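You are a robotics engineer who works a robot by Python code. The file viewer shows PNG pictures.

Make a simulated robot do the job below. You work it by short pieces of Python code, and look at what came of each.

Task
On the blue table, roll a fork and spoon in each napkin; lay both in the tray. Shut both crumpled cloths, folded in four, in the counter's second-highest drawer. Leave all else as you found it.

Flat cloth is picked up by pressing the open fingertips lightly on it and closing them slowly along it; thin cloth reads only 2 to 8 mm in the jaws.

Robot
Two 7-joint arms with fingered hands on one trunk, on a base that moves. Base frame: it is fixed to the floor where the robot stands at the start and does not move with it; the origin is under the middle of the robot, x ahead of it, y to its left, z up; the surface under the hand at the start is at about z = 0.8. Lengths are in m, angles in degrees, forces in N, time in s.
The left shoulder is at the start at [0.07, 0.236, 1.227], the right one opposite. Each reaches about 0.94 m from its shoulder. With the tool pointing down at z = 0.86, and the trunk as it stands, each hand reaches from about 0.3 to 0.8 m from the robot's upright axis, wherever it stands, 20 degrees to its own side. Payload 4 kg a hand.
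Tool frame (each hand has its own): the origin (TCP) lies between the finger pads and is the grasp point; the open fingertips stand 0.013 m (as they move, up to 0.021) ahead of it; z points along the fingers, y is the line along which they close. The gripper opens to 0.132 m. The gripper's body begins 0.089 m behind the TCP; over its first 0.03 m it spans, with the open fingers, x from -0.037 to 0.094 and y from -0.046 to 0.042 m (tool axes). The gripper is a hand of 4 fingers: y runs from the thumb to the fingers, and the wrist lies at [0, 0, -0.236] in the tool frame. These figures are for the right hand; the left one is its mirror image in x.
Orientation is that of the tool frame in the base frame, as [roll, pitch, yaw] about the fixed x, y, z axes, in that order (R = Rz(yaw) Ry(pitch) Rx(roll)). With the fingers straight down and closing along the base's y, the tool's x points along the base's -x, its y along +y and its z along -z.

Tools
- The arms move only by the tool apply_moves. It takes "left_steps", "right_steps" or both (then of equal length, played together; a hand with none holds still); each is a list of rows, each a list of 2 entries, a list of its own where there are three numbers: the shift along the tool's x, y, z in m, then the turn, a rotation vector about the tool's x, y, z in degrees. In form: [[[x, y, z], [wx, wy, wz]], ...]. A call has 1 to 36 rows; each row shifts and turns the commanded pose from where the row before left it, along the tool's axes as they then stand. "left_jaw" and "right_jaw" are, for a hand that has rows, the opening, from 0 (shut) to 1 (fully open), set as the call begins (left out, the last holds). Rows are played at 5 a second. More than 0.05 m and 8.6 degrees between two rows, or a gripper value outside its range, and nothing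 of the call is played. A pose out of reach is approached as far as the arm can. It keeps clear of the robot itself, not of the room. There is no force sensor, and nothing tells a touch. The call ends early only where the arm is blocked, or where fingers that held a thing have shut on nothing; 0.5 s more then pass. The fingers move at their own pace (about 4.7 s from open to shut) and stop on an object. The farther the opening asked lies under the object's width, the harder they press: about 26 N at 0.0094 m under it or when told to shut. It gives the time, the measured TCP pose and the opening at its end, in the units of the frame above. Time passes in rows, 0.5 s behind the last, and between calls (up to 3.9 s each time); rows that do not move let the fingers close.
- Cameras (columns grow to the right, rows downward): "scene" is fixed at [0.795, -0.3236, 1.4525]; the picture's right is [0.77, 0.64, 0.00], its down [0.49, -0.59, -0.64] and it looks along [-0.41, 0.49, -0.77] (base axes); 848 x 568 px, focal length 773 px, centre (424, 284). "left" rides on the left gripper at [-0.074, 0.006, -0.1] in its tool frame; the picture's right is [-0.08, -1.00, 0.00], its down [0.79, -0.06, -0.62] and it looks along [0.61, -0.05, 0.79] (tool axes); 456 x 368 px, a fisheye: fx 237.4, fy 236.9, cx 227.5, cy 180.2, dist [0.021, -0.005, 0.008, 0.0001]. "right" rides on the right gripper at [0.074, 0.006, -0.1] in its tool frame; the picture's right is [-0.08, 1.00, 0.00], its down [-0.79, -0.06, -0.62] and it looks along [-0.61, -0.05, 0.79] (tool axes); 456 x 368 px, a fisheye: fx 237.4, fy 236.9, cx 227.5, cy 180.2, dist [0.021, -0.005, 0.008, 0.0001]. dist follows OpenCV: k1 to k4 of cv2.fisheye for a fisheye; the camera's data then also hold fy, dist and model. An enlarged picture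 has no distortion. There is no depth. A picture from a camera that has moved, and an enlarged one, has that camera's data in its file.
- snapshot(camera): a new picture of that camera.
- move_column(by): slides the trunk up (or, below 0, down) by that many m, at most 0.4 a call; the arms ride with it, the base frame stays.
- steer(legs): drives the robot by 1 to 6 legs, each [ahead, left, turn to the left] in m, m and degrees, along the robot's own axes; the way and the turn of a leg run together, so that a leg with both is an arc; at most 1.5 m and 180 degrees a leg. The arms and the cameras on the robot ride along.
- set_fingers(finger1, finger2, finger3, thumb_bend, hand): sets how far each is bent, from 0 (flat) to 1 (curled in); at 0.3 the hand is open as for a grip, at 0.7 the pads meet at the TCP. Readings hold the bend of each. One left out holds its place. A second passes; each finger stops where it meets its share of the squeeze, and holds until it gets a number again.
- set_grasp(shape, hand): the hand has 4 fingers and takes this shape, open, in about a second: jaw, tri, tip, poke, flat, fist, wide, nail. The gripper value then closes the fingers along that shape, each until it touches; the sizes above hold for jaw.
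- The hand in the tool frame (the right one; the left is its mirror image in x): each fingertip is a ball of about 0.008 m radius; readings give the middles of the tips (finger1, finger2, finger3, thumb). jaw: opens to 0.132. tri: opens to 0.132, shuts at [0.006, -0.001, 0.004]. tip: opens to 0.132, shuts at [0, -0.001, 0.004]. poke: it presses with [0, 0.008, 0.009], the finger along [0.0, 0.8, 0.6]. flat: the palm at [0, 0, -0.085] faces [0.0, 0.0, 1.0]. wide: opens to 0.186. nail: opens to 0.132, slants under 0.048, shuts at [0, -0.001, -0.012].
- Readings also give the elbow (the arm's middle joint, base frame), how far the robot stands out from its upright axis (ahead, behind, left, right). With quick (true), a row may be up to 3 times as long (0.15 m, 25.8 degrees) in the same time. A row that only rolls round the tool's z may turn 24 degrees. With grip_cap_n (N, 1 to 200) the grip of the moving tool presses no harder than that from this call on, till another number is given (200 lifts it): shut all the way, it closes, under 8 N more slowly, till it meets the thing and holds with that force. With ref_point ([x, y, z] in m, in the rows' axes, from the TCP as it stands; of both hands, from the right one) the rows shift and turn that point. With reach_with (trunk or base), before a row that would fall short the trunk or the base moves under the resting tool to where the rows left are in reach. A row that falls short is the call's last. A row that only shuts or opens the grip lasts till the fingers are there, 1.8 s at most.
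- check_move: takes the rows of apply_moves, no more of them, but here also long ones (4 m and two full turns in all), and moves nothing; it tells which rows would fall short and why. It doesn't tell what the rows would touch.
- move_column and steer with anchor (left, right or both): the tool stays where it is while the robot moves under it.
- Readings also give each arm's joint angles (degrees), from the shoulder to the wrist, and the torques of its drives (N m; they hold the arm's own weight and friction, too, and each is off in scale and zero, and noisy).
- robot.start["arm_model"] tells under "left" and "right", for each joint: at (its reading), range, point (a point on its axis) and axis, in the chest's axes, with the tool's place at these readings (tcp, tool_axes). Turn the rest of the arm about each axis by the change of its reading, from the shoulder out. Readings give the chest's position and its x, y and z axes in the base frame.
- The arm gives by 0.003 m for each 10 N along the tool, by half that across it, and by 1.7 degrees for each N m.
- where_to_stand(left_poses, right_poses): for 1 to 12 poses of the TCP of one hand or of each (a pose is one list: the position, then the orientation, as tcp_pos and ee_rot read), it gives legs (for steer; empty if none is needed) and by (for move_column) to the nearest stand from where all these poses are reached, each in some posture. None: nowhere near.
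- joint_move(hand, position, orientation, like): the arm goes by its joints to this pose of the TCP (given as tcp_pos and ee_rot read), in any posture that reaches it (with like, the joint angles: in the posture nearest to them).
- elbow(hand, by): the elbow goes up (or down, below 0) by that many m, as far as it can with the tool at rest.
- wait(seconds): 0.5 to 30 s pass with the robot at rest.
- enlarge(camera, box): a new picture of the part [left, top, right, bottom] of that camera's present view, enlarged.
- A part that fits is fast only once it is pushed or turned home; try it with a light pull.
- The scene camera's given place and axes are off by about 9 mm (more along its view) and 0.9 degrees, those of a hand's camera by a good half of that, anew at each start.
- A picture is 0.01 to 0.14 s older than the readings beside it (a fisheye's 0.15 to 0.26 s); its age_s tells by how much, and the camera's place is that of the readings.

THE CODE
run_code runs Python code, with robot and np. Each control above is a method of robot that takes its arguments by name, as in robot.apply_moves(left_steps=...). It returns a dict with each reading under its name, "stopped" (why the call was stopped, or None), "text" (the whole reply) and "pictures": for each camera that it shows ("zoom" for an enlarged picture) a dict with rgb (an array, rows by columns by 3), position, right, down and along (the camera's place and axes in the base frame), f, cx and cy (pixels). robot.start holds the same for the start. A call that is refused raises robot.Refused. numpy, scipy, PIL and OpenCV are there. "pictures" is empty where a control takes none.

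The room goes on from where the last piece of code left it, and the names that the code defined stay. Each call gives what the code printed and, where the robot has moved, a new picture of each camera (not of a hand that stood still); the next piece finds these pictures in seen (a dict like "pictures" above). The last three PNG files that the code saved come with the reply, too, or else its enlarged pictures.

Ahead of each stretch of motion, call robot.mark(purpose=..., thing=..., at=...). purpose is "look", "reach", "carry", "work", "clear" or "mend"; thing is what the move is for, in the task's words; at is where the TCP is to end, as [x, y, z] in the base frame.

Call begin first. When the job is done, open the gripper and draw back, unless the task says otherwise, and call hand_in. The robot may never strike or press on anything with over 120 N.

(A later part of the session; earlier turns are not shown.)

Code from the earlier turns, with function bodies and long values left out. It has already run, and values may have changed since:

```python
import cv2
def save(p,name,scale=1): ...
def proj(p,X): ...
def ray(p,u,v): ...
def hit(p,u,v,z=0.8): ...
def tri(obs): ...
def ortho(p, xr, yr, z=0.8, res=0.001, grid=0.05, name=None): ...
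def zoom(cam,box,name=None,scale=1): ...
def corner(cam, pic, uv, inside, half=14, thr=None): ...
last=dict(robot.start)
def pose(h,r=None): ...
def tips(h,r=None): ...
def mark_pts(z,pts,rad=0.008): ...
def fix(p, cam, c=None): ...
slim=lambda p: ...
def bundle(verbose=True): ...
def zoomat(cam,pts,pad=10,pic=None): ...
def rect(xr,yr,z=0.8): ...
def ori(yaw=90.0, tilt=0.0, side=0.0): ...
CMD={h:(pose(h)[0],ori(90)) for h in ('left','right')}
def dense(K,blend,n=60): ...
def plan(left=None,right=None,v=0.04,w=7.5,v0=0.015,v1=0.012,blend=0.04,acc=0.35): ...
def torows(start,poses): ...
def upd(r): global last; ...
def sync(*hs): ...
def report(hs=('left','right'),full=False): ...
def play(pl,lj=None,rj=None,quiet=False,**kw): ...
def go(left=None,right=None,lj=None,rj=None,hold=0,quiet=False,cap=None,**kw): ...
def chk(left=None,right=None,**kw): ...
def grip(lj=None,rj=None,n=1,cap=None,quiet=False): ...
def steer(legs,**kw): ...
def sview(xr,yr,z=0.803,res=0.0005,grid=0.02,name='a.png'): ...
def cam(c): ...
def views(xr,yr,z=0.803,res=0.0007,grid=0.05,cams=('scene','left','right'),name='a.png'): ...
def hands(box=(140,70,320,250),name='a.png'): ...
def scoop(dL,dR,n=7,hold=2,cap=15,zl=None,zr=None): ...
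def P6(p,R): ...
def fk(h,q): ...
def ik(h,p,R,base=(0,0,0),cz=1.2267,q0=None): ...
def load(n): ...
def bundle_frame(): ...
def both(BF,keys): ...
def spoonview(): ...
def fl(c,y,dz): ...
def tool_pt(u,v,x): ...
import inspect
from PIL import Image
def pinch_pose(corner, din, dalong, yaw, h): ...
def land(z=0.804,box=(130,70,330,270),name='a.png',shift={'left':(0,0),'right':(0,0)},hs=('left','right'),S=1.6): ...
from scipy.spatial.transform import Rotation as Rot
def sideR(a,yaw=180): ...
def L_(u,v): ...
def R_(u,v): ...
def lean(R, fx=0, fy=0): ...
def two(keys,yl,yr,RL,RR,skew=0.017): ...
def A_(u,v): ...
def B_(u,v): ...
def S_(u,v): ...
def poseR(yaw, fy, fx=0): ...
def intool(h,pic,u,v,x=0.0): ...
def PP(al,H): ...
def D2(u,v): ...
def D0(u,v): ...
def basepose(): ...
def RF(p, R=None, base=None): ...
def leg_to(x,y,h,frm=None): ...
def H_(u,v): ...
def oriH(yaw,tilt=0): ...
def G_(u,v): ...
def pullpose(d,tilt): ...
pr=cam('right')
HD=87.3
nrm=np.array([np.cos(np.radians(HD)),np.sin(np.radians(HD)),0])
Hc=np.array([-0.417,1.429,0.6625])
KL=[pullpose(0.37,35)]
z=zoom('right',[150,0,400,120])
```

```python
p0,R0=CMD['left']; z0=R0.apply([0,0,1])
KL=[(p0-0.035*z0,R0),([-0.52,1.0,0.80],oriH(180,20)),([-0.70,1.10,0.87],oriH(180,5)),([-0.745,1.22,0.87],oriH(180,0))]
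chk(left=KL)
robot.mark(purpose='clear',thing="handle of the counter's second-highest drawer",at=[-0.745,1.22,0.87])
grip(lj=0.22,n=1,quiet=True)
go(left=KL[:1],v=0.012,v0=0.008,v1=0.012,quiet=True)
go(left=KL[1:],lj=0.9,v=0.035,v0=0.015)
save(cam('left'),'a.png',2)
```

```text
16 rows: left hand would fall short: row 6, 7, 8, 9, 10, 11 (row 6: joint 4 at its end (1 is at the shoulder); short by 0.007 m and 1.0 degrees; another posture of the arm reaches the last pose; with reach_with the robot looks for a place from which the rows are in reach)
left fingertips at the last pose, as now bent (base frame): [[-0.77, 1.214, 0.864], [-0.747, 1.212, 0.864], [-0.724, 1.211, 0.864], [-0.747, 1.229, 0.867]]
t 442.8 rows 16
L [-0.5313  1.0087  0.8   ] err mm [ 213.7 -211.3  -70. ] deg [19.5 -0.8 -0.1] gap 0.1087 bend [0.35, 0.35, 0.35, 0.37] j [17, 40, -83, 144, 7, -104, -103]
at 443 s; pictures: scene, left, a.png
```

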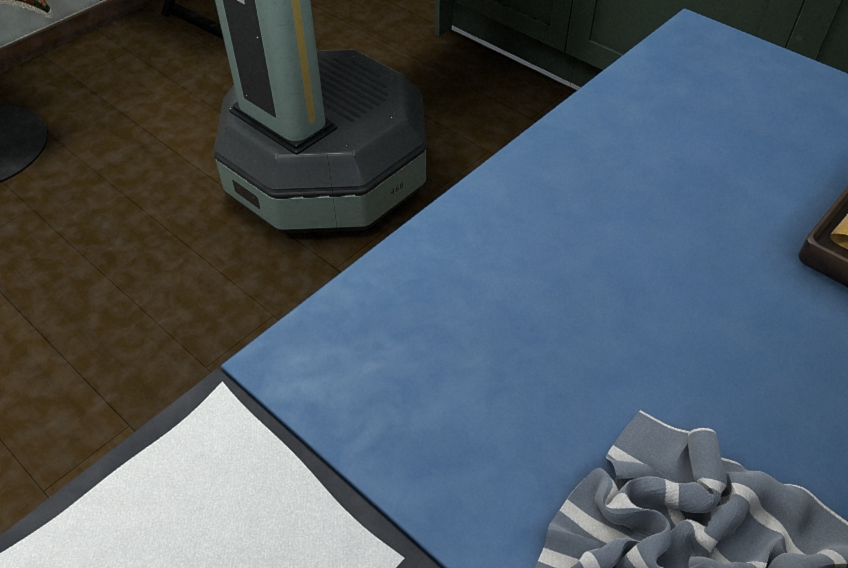

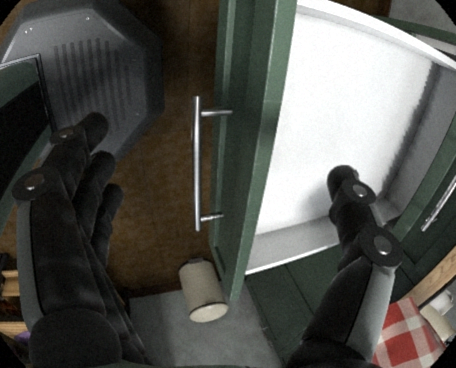

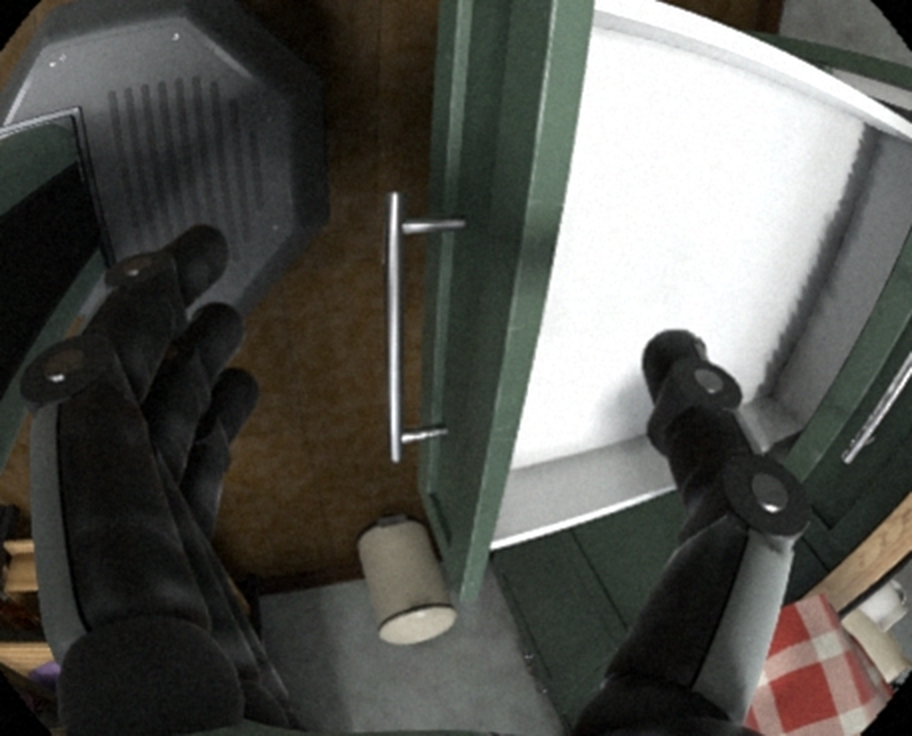

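```python
print(last['text'][:600]); print(last['left_elbow'])
sync('left')
KL=[([-0.56,1.10,0.83],oriH(180,15)),([-0.66,1.21,0.86],oriH(180,8)),([-0.745,1.24,0.86],oriH(180,5))]
chk(left=KL)
```

```text
t: 442.8
left_tcp_pos: [-0.5313, 1.0087, 0.8]
left_ee_rot: [-160.5, 0.1, -2.8]
left_finger_gap: 0.1087
left_shape: jaw
left_bend: [0.35, 0.35, 0.35, 0.37]
left_fingertips: [[-0.0232, 0.0657, 0.0053], [0.0001, 0.0663, 0.0053], [0.0234, 0.0655, 0.0053], [-0.0006, -0.0666, 0.0043]]
left_joint angles: [16.7, 39.8, -83.0, 144.0, 6.7, -104.0, -102.7]
left_joint torques: [5.36, 2.11, 3.09, 7.35, 0.12, -0.12, -0.01]
left_elbow: [-0.888, 0.9198, 0.9562]
left hand out of reach, approached as far as the arm can: row 6 (row 6: joint 4 at its end (1 is at the shoulder); short by 0.03 m and 2.0 degrees)
rig
[-0.888, 0.9198, 0.9562]
11 rows: left hand would fall short: row 6, 7, 8, 9, 10 (row 6: joint 6 at its end (1 is at the shoulder); short by 0.034 m and 2.0 degrees; another posture of the arm reaches the last pose; with reach_with the robot looks for a place from which the rows are in reach)
left fingertips at the last pose, as now bent (base frame): [[-0.771, 1.174, 0.848], [-0.748, 1.172, 0.848], [-0.725, 1.172, 0.848], [-0.742, 1.308, 0.861]]
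at 443 s; pictures: scene
```

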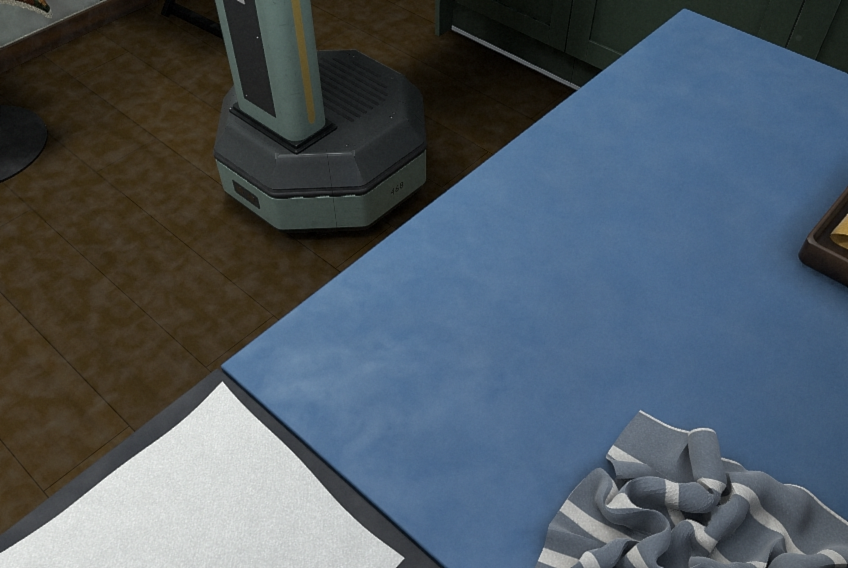

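```python
KL2=[([-0.56,1.10,0.83],oriH(180,25)),([-0.66,1.21,0.85],oriH(180,30)),([-0.745,1.26,0.85],oriH(180,30))]
chk(left=KL2)
xy,hh=basepose(); BB=(xy[0],xy[1],hh)
q0=np.array(last['left_joint angles'])
e,q1=ik('left',[-0.745,1.24,0.87],oriH(180,5),base=BB); print(e,q1)
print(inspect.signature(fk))
for t in np.linspace(0,1,9):
    q=q0+(q1-q0)*t; o=fk('left',q); print(round(t,2),[np.round(x,3) if not isinstance(x,Rot) else x.apply([0,0,1]).round(2) for x in (o if isinstance(o,tuple) else [o])][:2])
```

```text
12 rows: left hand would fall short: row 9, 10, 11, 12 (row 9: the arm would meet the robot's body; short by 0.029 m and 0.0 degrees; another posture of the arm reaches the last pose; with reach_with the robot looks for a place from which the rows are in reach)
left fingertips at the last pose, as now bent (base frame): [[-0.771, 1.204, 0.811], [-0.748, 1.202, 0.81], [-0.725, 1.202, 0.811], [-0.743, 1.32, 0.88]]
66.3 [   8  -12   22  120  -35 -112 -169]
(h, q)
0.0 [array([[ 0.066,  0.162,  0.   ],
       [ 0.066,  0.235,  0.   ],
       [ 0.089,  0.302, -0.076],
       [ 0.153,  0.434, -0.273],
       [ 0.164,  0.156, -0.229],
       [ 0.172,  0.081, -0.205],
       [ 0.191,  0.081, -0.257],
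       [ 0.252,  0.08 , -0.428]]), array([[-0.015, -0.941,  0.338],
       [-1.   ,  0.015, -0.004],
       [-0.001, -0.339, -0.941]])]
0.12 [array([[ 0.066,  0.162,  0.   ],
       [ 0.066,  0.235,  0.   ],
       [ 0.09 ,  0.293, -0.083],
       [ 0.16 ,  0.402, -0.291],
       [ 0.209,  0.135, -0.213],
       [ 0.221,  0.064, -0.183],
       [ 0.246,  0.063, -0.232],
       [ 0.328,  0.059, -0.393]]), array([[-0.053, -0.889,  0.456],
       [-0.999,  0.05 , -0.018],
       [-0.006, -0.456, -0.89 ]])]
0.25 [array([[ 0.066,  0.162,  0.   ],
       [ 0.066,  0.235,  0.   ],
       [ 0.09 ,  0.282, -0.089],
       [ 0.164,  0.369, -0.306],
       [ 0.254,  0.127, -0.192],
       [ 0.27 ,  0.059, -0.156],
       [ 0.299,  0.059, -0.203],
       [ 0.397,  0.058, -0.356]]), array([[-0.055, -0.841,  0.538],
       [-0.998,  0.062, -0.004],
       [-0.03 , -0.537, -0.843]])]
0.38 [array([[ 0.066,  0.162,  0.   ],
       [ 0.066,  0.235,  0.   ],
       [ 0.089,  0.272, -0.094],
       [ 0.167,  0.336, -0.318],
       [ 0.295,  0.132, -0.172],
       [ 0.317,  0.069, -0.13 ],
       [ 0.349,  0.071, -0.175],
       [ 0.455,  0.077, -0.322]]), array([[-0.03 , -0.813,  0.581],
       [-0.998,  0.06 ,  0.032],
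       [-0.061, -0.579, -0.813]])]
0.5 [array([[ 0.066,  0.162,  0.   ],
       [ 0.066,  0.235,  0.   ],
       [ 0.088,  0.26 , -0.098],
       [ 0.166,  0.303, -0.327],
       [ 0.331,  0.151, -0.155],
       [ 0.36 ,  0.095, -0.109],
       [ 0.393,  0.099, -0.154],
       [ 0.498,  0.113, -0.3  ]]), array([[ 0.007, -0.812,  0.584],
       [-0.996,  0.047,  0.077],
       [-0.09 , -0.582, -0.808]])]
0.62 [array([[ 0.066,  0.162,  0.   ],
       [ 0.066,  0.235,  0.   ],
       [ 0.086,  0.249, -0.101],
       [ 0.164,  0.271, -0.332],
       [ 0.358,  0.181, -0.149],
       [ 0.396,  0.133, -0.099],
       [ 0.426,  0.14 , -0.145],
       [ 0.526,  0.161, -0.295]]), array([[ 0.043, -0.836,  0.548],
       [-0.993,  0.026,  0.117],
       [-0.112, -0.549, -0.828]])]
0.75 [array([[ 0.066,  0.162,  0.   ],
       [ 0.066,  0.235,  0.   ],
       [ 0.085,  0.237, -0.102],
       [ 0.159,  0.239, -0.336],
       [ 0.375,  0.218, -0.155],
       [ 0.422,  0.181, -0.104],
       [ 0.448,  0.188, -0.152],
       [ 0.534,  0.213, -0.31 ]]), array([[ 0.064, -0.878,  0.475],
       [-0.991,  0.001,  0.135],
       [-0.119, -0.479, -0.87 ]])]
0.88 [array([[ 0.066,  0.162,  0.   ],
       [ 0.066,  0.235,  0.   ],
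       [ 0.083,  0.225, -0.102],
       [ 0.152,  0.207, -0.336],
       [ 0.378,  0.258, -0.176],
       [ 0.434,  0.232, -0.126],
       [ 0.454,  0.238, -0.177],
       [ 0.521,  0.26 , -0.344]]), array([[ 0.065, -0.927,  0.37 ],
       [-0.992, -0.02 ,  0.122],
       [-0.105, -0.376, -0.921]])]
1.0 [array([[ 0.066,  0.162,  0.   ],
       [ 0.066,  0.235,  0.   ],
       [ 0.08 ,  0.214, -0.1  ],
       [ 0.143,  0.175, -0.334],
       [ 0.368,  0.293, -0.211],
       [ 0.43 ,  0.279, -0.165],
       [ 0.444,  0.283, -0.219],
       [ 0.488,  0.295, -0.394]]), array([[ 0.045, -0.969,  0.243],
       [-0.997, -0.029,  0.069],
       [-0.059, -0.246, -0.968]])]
at 443 s; pictures: scene
```

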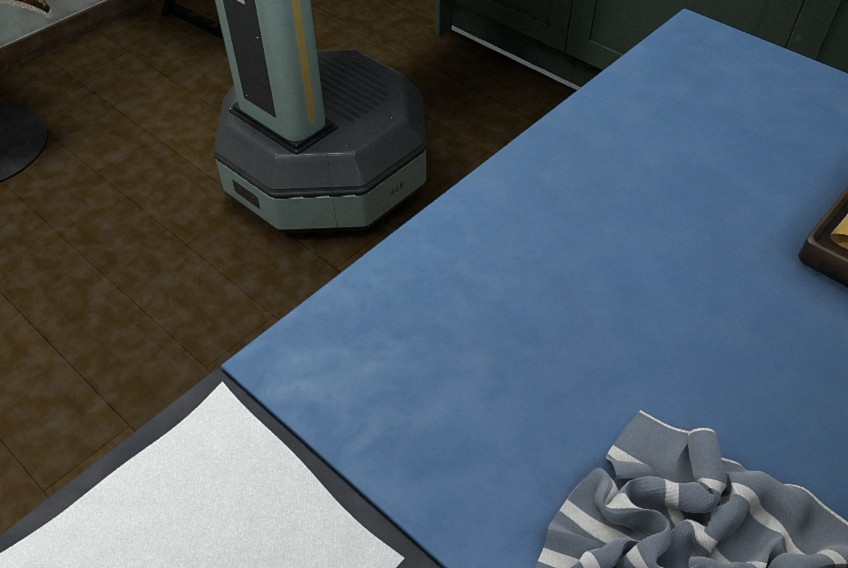

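```python
def jpath(h,q0,q1,n=9):
    c=np.array(last['chest position']); A=np.array(last['chest axes']).T
    for t in np.linspace(0,1,n):
        P,R=fk(h,np.array(q0)+(np.array(q1)-np.array(q0))*t)[:2]
        print(round(t,2),'tcp',(c+A@P[-1]).round(3),'z',(A@R[:,2]).round(2),'elbow',(c+A@P[3]).round(2))
e,q1=ik('left',[-0.745,1.24,0.87],oriH(180,5),base=BB,q0=np.array([115,55,-128,125,-72,5,-20.])); print(e,q1)
jpath('left',q0,q1)
```

```text
0.0 [ 112   53 -128  115  -63   -1  -32]
0.0 tcp [-0.531  1.006  0.801] z [ 0.01  0.34 -0.94] elbow [-0.89  0.92  0.96]
0.12 tcp [-0.5    1.063  0.803] z [ 0.15  0.49 -0.86] elbow [-0.89  0.97  0.98]
0.25 tcp [-0.479  1.104  0.803] z [ 0.28  0.54 -0.8 ] elbow [-0.9   1.01  1.02]
0.38 tcp [-0.477  1.137  0.798] z [ 0.36  0.52 -0.78] elbow [-0.91  1.04  1.06]
0.5 tcp [-0.497  1.167  0.792] z [ 0.38  0.46 -0.81] elbow [-0.91  1.07  1.11]
0.62 tcp [-0.54   1.196  0.79 ] z [ 0.33  0.38 -0.86] elbow [-0.92  1.08  1.16]
0.75 tcp [-0.6    1.222  0.801] z [ 0.23  0.3  -0.93] elbow [-0.93  1.08  1.21]
0.88 tcp [-0.67  1.24  0.83] z [ 0.11  0.21 -0.97] elbow [-0.94  1.07  1.26]
1.0 tcp [-0.739  1.245  0.875] z [ 0.01  0.1  -0.99] elbow [-0.95  1.05  1.3 ]
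at 443 s; pictures: none, as the robot has not moved
```

```python
Rt=oriH(180,5)
r=robot.joint_move(hand='left',position=[-0.745,1.24,0.87],orientation=[float(a) for a in Rt.as_euler('xyz',degrees=True)],like=[float(a) for a in q1]); upd(r); print(r['stopped'])
CMD['left']=(np.array([-0.745,1.24,0.87]),Rt); report(('left','right'))
PLD=cam('left'); save(PLD,'a.png',2)
```

```text
None
L [-0.7455  1.2402  0.8702] err mm [-0.5  0.2  0.2] deg [ 0.   0.1 -0.3] gap 0.1191 bend [0.34, 0.34, 0.34, 0.34] j [110, 55, -126, 116, -65, -2, -33]
R [-0.2742  1.2248  1.3098] err mm [-3.1  1.7  0.2] deg [-0.1 -0.2 -0. ] gap 0.0 bend [0.77, 0.65, 0.78, 0.7] j [145, 51, -109, 95, -72, 62, -115]
at 448 s; pictures: scene, left, a.png
```

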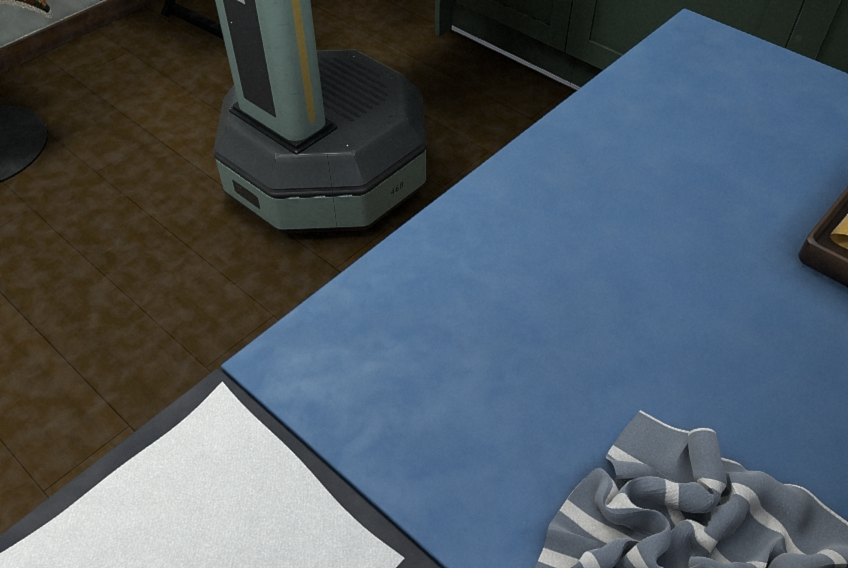

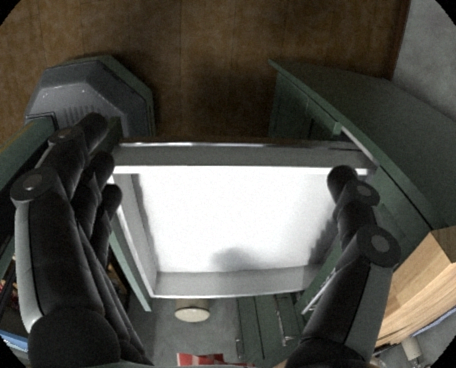

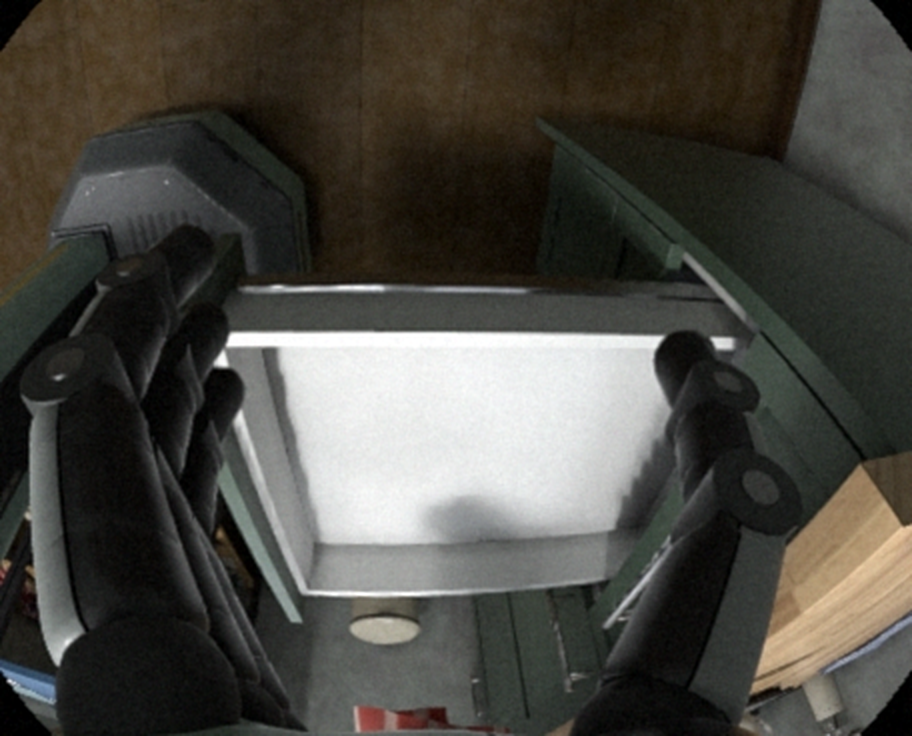

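```python
ZA=zoom('left',[120,240,200,320]); ZB=zoom('left',[270,230,340,310]); ZC=zoom('right',[355,50,425,110]); ZE=zoom('left',[100,150,170,200])
im=np.concatenate([cv2.resize(z['rgb'],(456,456)) for z in (ZA,ZB,ZC,ZE)],1); Image.fromarray(im).save('a.png')
z=zoom('left',[150,330,280,368]); save(z,'b.png',1.5)
```

```text
at 448 s; pictures: a.png, b.png
```

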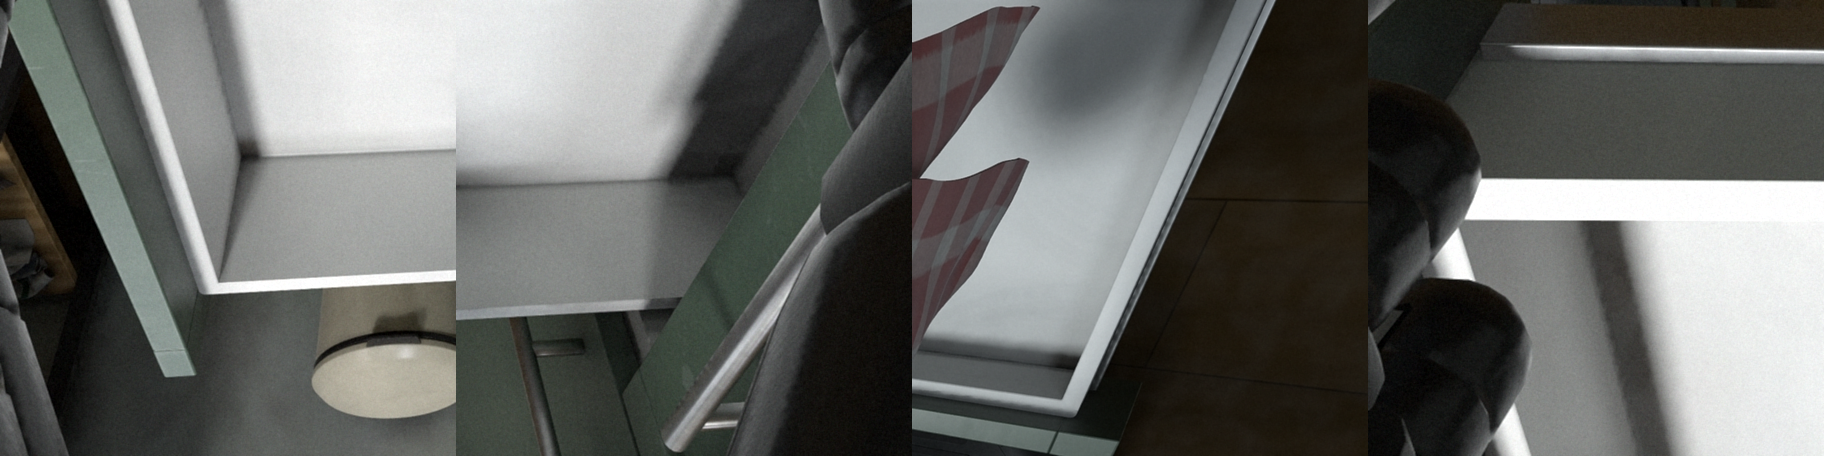

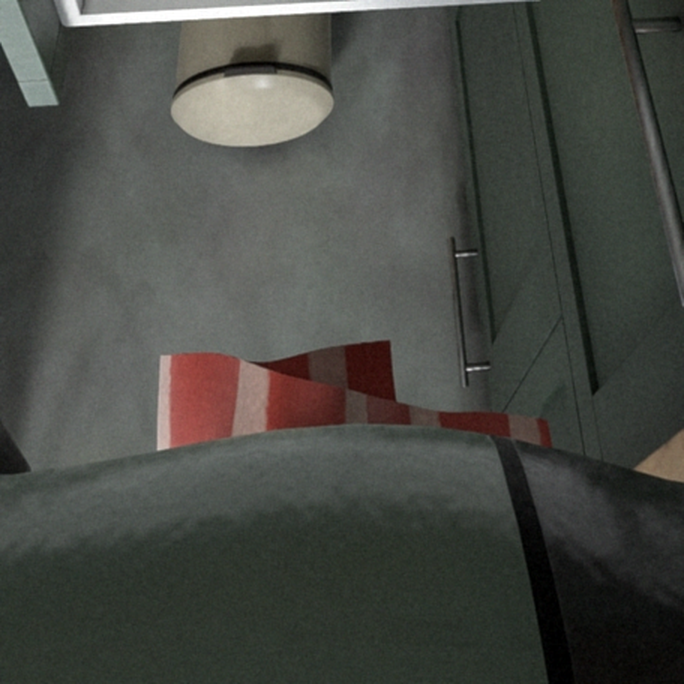

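```python
pt,e=tri([(ZA,219,280),(ZC,1062-912,400)]); print('inner top corner',pt,e)
print('front top corner',tri([(ZA,195,376),(ZC,1118-912,437)]))
# floor corner lies under the inner top corner
o=np.array(ZA['position']); d=np.array(ray(ZA,241,156)).ravel(); t=np.dot(pt[:2]-o[:2],d[:2])/np.dot(d[:2],d[:2]); fl=o+t*d; print('floor corner',fl)
print('back corner',hit(ZB,733-456,177,fl[2]),'right wall top',hit(ZB,0,309,pt[2]),'left wall top inner',hit(ZE,1700-1368,220,pt[2]),hit(PLD,320,174,pt[2]))
print('strip corner 1',tri([(z,549/1.5,420/1.5),(ZC,1040-912,7)]),'corner 2',tri([(z,390/1.5,341/1.5),(ZC,1029-912,161)]))
dd=np.array(ray(z,161/1.5,355/1.5)).ravel(); o=np.array(z['position']); print('fold corner if x=-0.27',o+dd*(-0.27-o[0])/dd[0])
```

```text
inner top corner [-0.2318  1.0766  0.7023] [0.0013055664572625683, 0.0013053016621458156]
front top corner (array([-0.1929,  1.0646,  0.7353]), [0.0036216815209489375, 0.0036215665108738676])
floor corner [-0.2321  1.0756  0.6287]
back corner [-0.2044  1.5629  0.6287] right wall top [-0.2133  1.3614  0.7023] left wall top inner [-0.6256  1.1482  0.7023] [-0.6178  1.4053  0.7023]
strip corner 1 (array([-0.2828,  1.3047,  0.9018]), [0.0011223929121753858, 0.0011210086472248396]) corner 2 (array([-0.274 ,  1.2438,  0.8703]), [0.0005057241259435045, 0.000503544951386168])
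fold corner if x=-0.27 [-0.27    1.1449  0.8661]
at 448 s; pictures: none, as the robot has not moved
```

```python
DRW=dict(base=BB,floor=0.629,top=0.702,front=np.array([-0.232,1.077]),hd=87.0,Hc=Hc.copy(),nrm=nrm.copy())
KL=[RF([0.46,0.26,0.93],ori(120,0))]
KR=[RF([0.48,0.0,1.31],poseR(270,40))]
chk(left=KL,right=KR,v=0.025)
l1=leg_to(-0.31,0.60,48); l2=leg_to(-0.07,0.50,0,frm=(-0.31,0.60,48)); print(l1,l2)
for p,fy in [([0.52,0.17,1.27],45),([0.52,0.10,1.15],45),([0.52,-0.28,0.83],45)]: print(ik('right',p,poseR(270,fy),base=(0,0,0),q0=np.array([110,20,-110,90,-50,35,-105.])))
```

```text
9 rows: every row is in reach
left fingertips at the last pose, as now bent (base frame): [[-0.778, 1.206, 0.925], [-0.768, 1.185, 0.925], [-0.756, 1.165, 0.925], [-0.647, 1.25, 0.926]]
right fingertips at the last pose, as now bent (base frame): [[-0.457, 1.253, 1.316], [-0.444, 1.23, 1.294], [-0.459, 1.208, 1.316], [-0.451, 1.23, 1.309]]
[-0.08336290201893139, -0.20151292609166946, -40.2] [0.18390834206701623, -0.19461273329607343, -48.0]
(0.0, array([121,  15, -89,  84, -50,  37, -84]))
(0.0, array([112,  28, -95, 101, -43,  27, -88]))
(0.0, array([  94,   61, -127,   87,  -31,   42, -143]))
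at 448 s; pictures: scene
```

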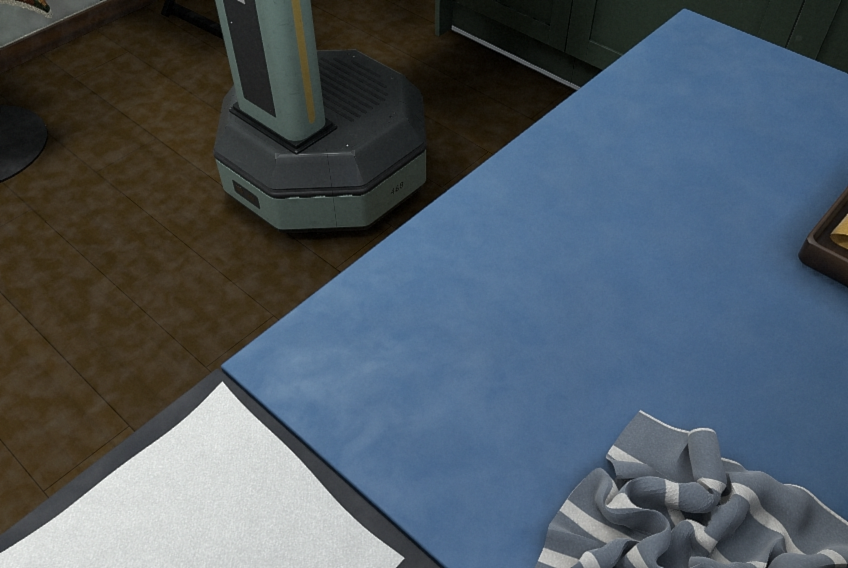

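```python
l1=leg_to(-0.32,0.56,48); l2=leg_to(-0.06,0.39,0,frm=(-0.32,0.56,48)); print(l1,l2)
robot.mark(purpose='mend',thing='red checked cloth, back to the table to straighten the first fold',at=[0.56,0.22,1.31])
steer([l1,l2,[0.13,0,0]])
print(basepose())
```

```text
[-0.12505617095874516, -0.20727146596026302, -40.2] [0.1734031643097515, -0.2688475515724863, -48.0]
t 453.8 base [0.0652, 0.3913, -0.8] stopped None
L [0.554  0.6818 0.8697] err mm [0. 0. 0.] deg [0. 0. 0.] gap 0.1191 bend [0.34, 0.34, 0.34, 0.34] j [110, 55, -126, 116, -66, -2, -33]
R [0.5472 0.2115 1.3097] err mm [0. 0. 0.] deg [0. 0. 0.] gap 0.0 bend [0.78, 0.64, 0.78, 0.7] j [145, 51, -109, 95, -72, 62, -115]
(array([0.0652, 0.3913]), -0.8)
at 454 s; pictures: scene, right, left
```

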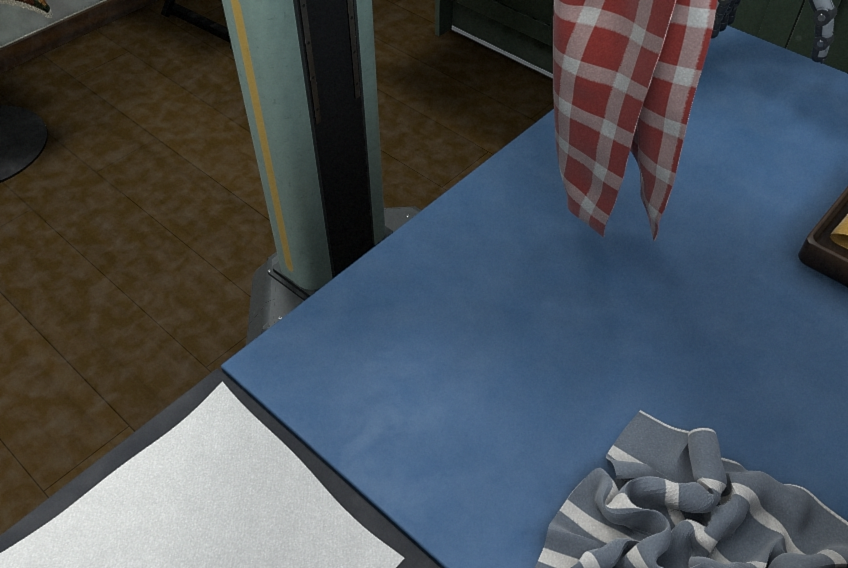

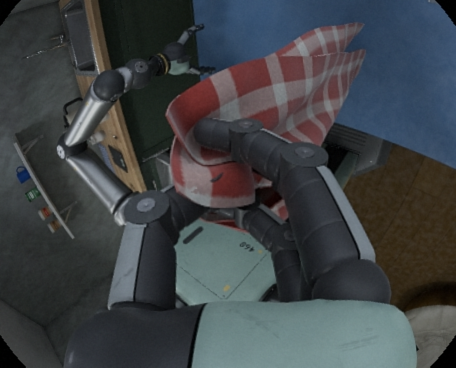

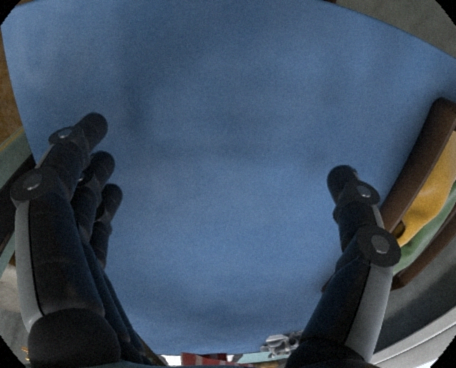

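```python
KR=[([0.555,0.40,1.305],poseR(270,42)),([0.56,0.545,1.285],poseR(270,45)),([0.56,0.53,1.23],poseR(270,45)),([0.56,0.45,1.17],poseR(270,45)),([0.56,0.20,0.92],poseR(270,45)),([0.56,0.095,0.84],poseR(270,45))]
KL=[([0.56,0.72,0.90],ori(165,0)),([0.58,0.76,0.93],ori(145,0)),([0.59,0.76,0.93],ori(135,0)),([0.60,0.75,0.93],ori(125,0)),([0.62,0.66,0.92],ori(100,0)),([0.63,0.60,0.91],ori(92,0))]
chk(left=KL,right=KR,v=0.03)
```

```text
34 rows: every row is in reach
left fingertips at the last pose, as now bent (base frame): [[0.65, 0.668, 0.906], [0.627, 0.668, 0.905], [0.604, 0.667, 0.905], [0.632, 0.531, 0.906]]
right fingertips at the last pose, as now bent (base frame): [[0.583, 0.102, 0.847], [0.56, 0.089, 0.823], [0.537, 0.102, 0.847], [0.56, 0.096, 0.839]]
at 457 s; pictures: scene
```

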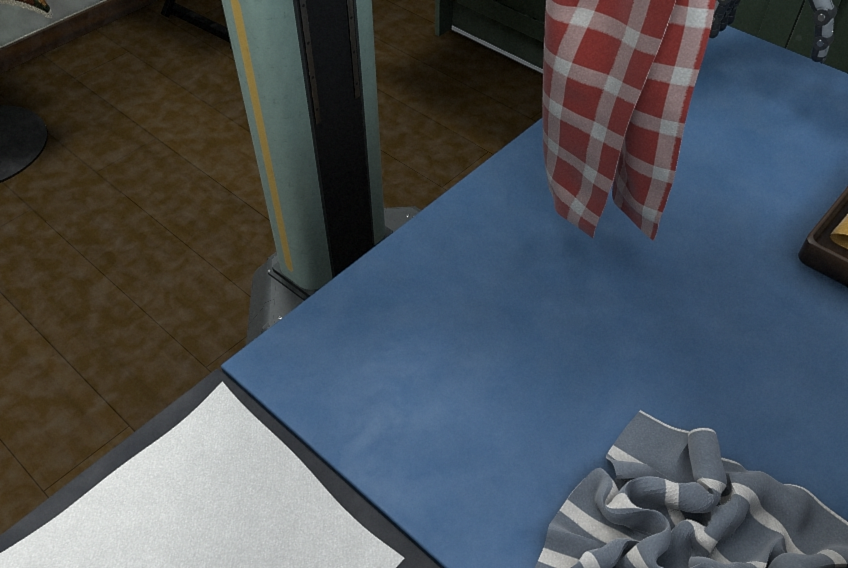

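```python
robot.mark(purpose='mend',thing='red checked cloth, lay the strip flat',at=[0.56,0.095,0.84])
go(left=KL,right=KR,lj=0.33,v=0.026,v0=0.01,v1=0.008)
views((0.40,0.74),(0.02,0.64),z=0.807,res=0.001,cams=('scene','left','right'),name='c.png')
```

```text
t 467.1 rows 40
L [0.6296 0.6002 0.9098] err mm [-0.4  0.2 -0.2] deg [0.2 0.  0.2] gap 0.0437 bend [0.57, 0.57, 0.57, 0.57] j [111, 34, -123, 96, -67, 15, -116]
R [0.5612 0.0941 0.8394] err mm [ 1.2 -0.9 -0.6] deg [-0.2  0.1  0.1] gap 0.0 bend [0.78, 0.64, 0.78, 0.7] j [94, 66, -124, 92, -37, 40, -146]
at 467 s; pictures: scene, right, left, c.png
```

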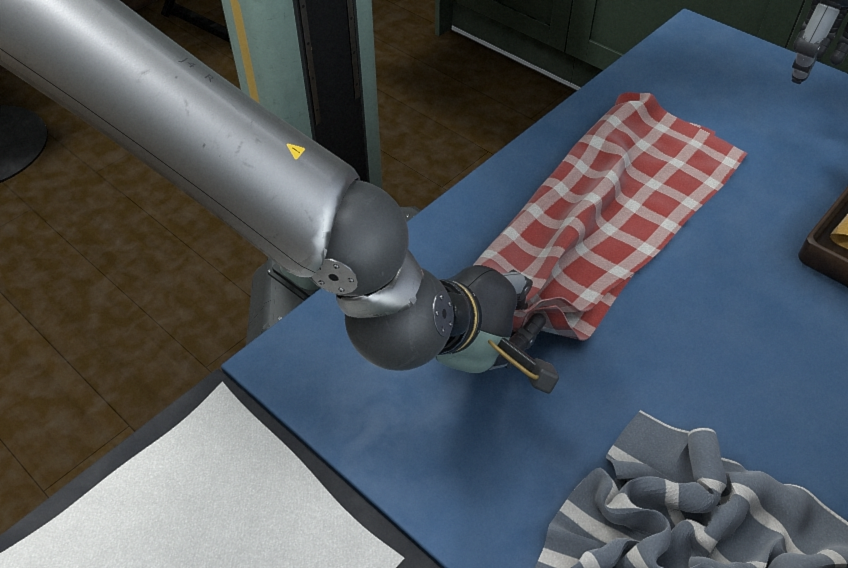

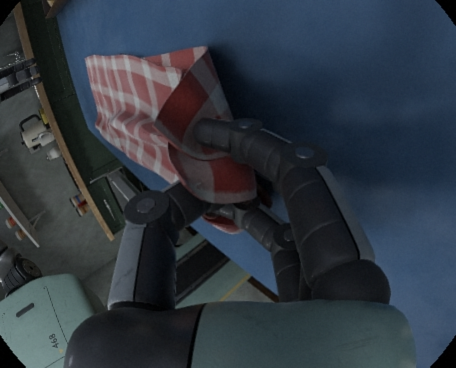

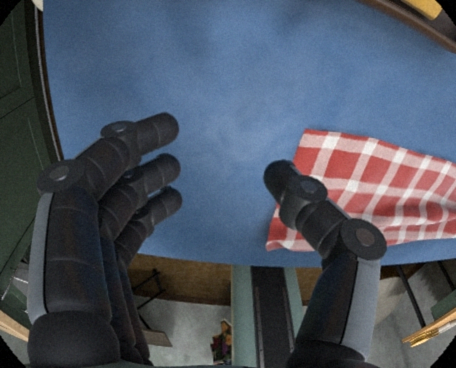

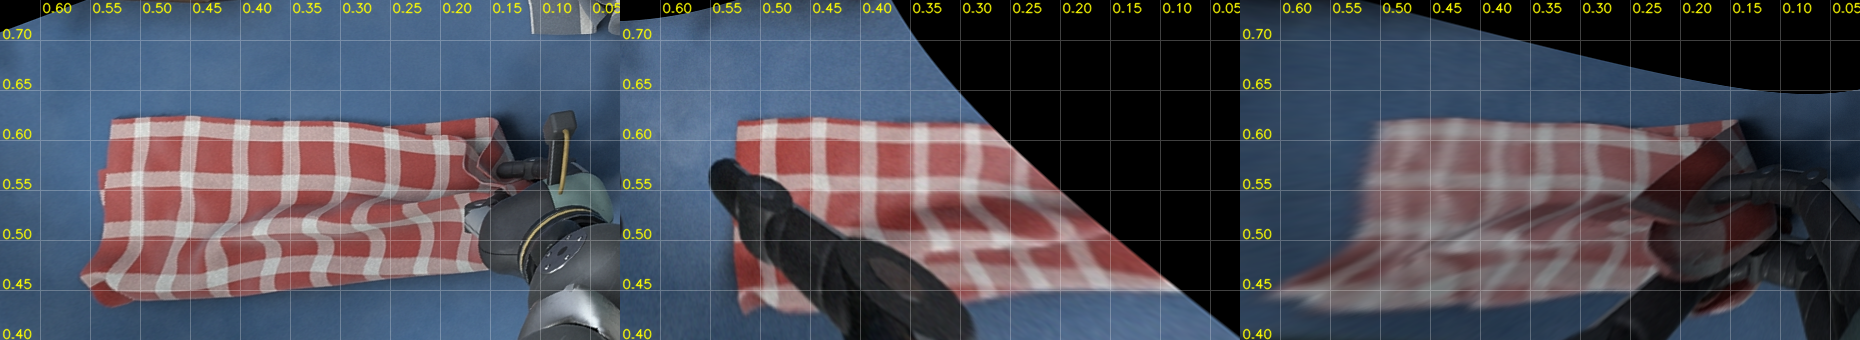

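```python
pl=cam('left'); print(hit(pl,304,128,0.804),hit(pl,293,160,0.804))
p0,R0=CMD['right']; z0=R0.apply([0,0,1])
robot.mark(purpose='mend',thing='red checked cloth, take a corner to refold',at=[0.603,0.506,0.819])
KR=[(p0+[0,-0.002,0.001],R0),(p0+[0,-0.012,0.003],R0),(p0+[0.01,-0.06,0.03],poseR(268,40))]
KL=[([0.615,0.55,0.885],ori(90,0)),([0.606,0.515,0.86],ori(89,0)),([0.603,0.506,0.838],ori(89,0))]
go(left=KL[:2],right=KR[:2],lj=0.36,rj=0.3,v=0.015,v0=0.008,v1=0.008,quiet=True)
go(left=KL[2:],right=KR[2:],v=0.012,v0=0.008,v1=0.006)
o=land(hs=('left',),box=(110,50,350,290)); z2=zoom('right',[60,20,300,260]); save(z2,'b.png',1.7)
```

```text
[0.6184 0.5221 0.804 ] [0.5808 0.5233 0.804 ]
t 470.7 rows 6
L [0.6033 0.5061 0.8388] err mm [0.3 0.1 0.8] deg [ 0.1 -0.1  0.1] gap 0.0473 bend [0.56, 0.56, 0.56, 0.56] j [102, 23, -121, 96, -63, 7, -108]
R [0.5718 0.0338 0.8697] err mm [ 1.8 -1.2 -0.3] deg [ 0.3 -0.2  0.3] gap 0.0406 bend [0.58, 0.58, 0.58, 0.58] j [102, 68, -126, 89, -47, 42, -152]
at 471 s; pictures: scene, right, left, a.png, b.png
```

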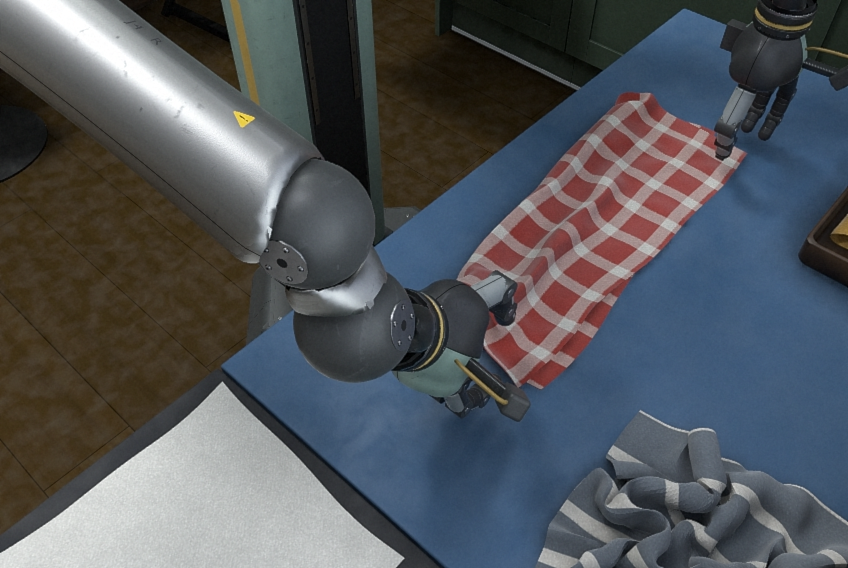

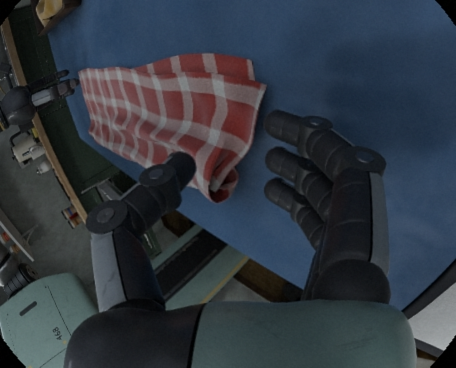

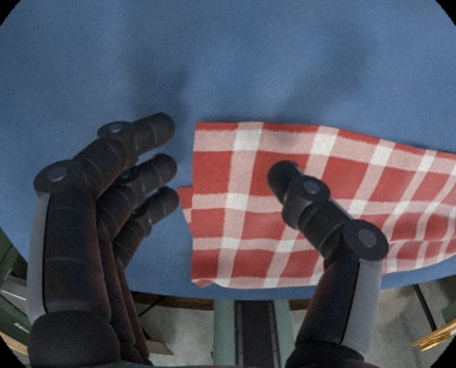

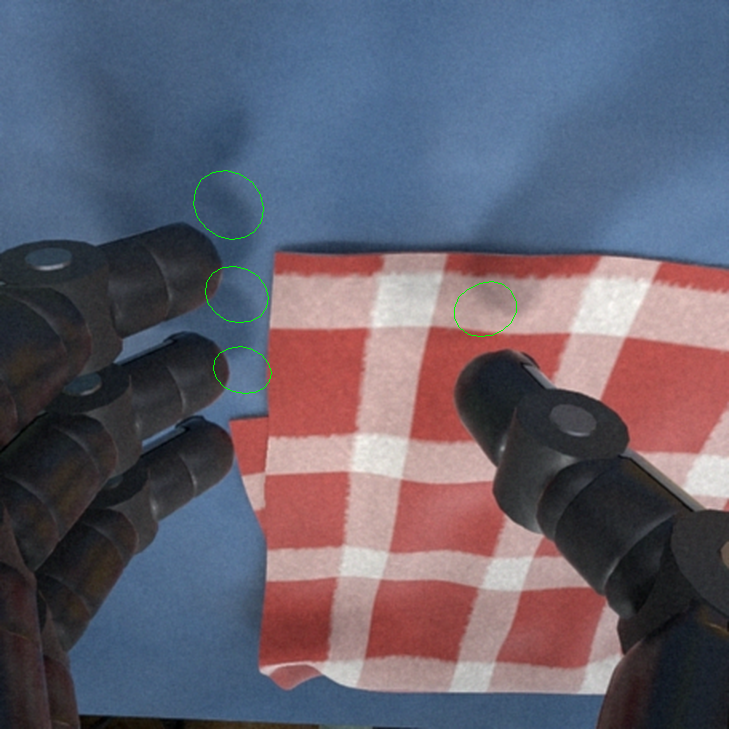

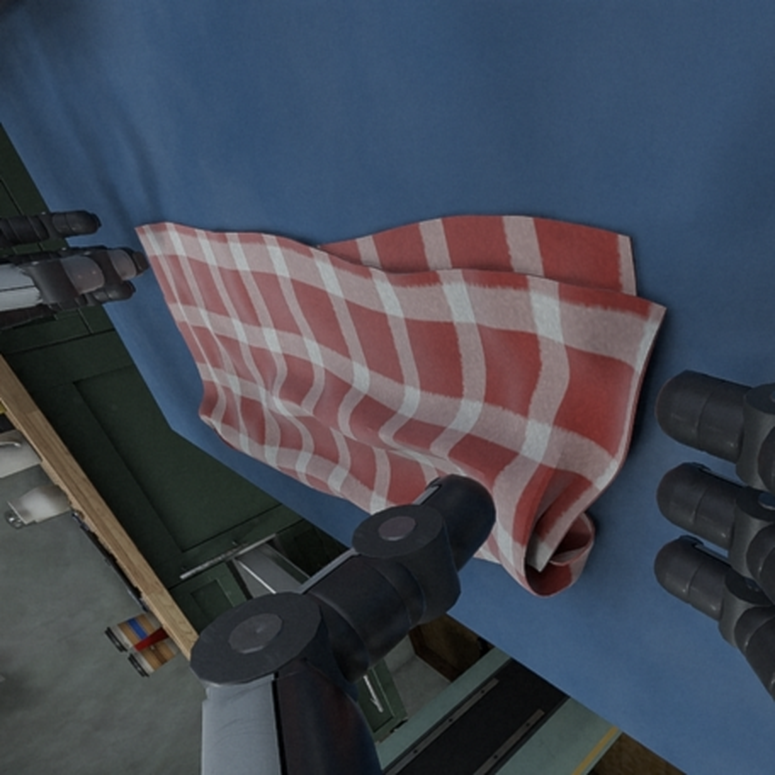

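```python
go(left=[([0.600,0.5065,0.8185],ori(89,0))],v=0.007,v0=0.006,v1=0.004)
grip(lj=0,n=2,cap=16)
z1=zoom('left',[150,70,330,250]); save(z1,'a.png',1.6); report(('left',),True)
KL=[([0.595,0.50,0.86],ori(89,0)),([0.565,0.47,1.02],ori(89,0)),([0.52,0.49,1.20],ori(89,0)),([0.505,0.535,1.315],ori(88,0))]
KR=[([0.565,0.035,0.885],poseR(262,40)),([0.54,0.08,0.97],poseR(235,45)),([0.52,0.18,1.0],sideR(60,200)),([0.50,0.30,0.98],sideR(75,180))]
chk(left=KL,right=KR,v=0.025)
```

```text
t 471.8 rows 4
L [0.6    0.5064 0.8209] err mm [ 0.  -0.1  2.4] deg [ 0.2 -0.2  0.1] gap 0.0473 bend [0.56, 0.56, 0.56, 0.56] j [100, 22, -122, 96, -61, 6, -108]
t 475.0 rows 2
L [0.6003 0.5054 0.8223] err mm [ 0.3 -1.1  3.8] deg [-0.1 -0.2 -0. ] gap 0.0 bend [0.76, 0.69, 0.75, 0.7] j [100, 22, -122, 96, -61, 6, -108]
L [0.6003 0.5054 0.8223] err mm [ 0.3 -1.1  3.8] deg [-0.1 -0.2 -0. ] gap 0.0 bend [0.76, 0.69, 0.75, 0.7] j [100, 22, -122, 96, -61, 6, -108]
   tips [[-0.0235, -0.0061, 0.0009], [-0.0002, 0.0094, 0.006], [0.0233, -0.0046, 0.001], [0.0001, -0.0095, 0.0043]] tq [17.59, -0.21, 5.99, -1.18, -0.58, -0.26, -0.04]
23 rows: every row is in reach
left fingertips at the last pose, as now bent (base frame): [[0.527, 0.529, 1.314], [0.504, 0.544, 1.309], [0.481, 0.531, 1.314], [0.504, 0.526, 1.311]]
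right fingertips at the last pose, as now bent (base frame): [[0.473, 0.298, 0.956], [0.472, 0.304, 0.978], [0.472, 0.31, 1.0], [0.529, 0.302, 0.979]]
at 475 s; pictures: scene, left, a.png
```

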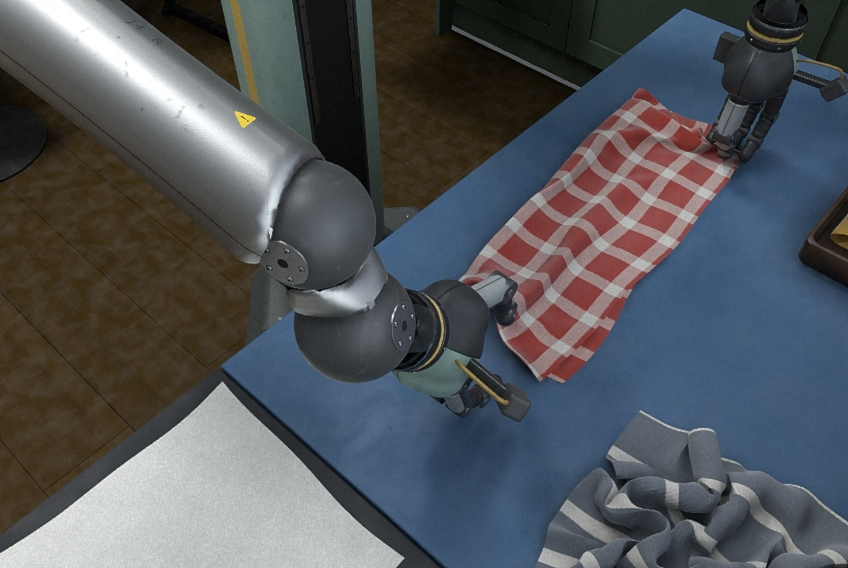

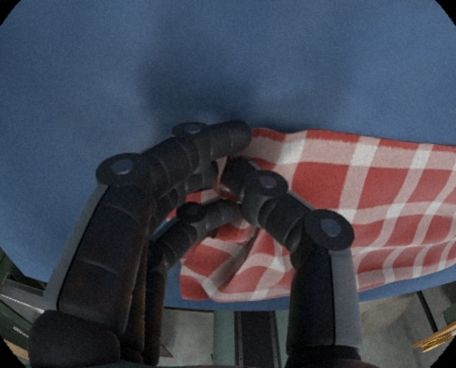

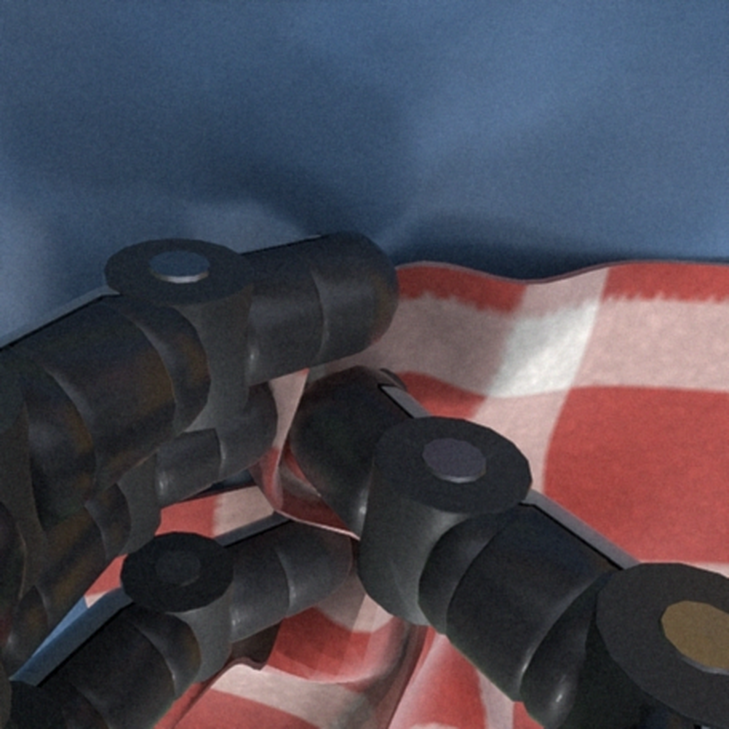

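```python
go(left=[KL[0],([0.585,0.49,0.92],ori(89,0))],right=[([0.568,0.034,0.875],poseR(266,40)),([0.56,0.045,0.905],poseR(256,42))],v=0.018,v0=0.006,v1=0.012)
z1=zoom('left',[130,60,370,300]); save(z1,'a.png',1.6); save(zoom('scene',[590,0,848,230]),'b.png')
```

```text
t 477.6 rows 8
L [0.5848 0.4903 0.9204] err mm [-0.2  0.3  0.4] deg [ 0.2 -0.2  0.1] gap 0.0 bend [0.76, 0.68, 0.76, 0.7] j [110, 24, -116, 103, -69, 13, -102]
R [0.5607 0.0444 0.9049] err mm [ 0.7 -0.6 -0.1] deg [ 0.3 -0.1  0.2] gap 0.0406 bend [0.58, 0.58, 0.58, 0.58] j [104, 79, -121, 101, -46, 33, -138]
at 478 s; pictures: scene, right, left, a.png, b.png
```

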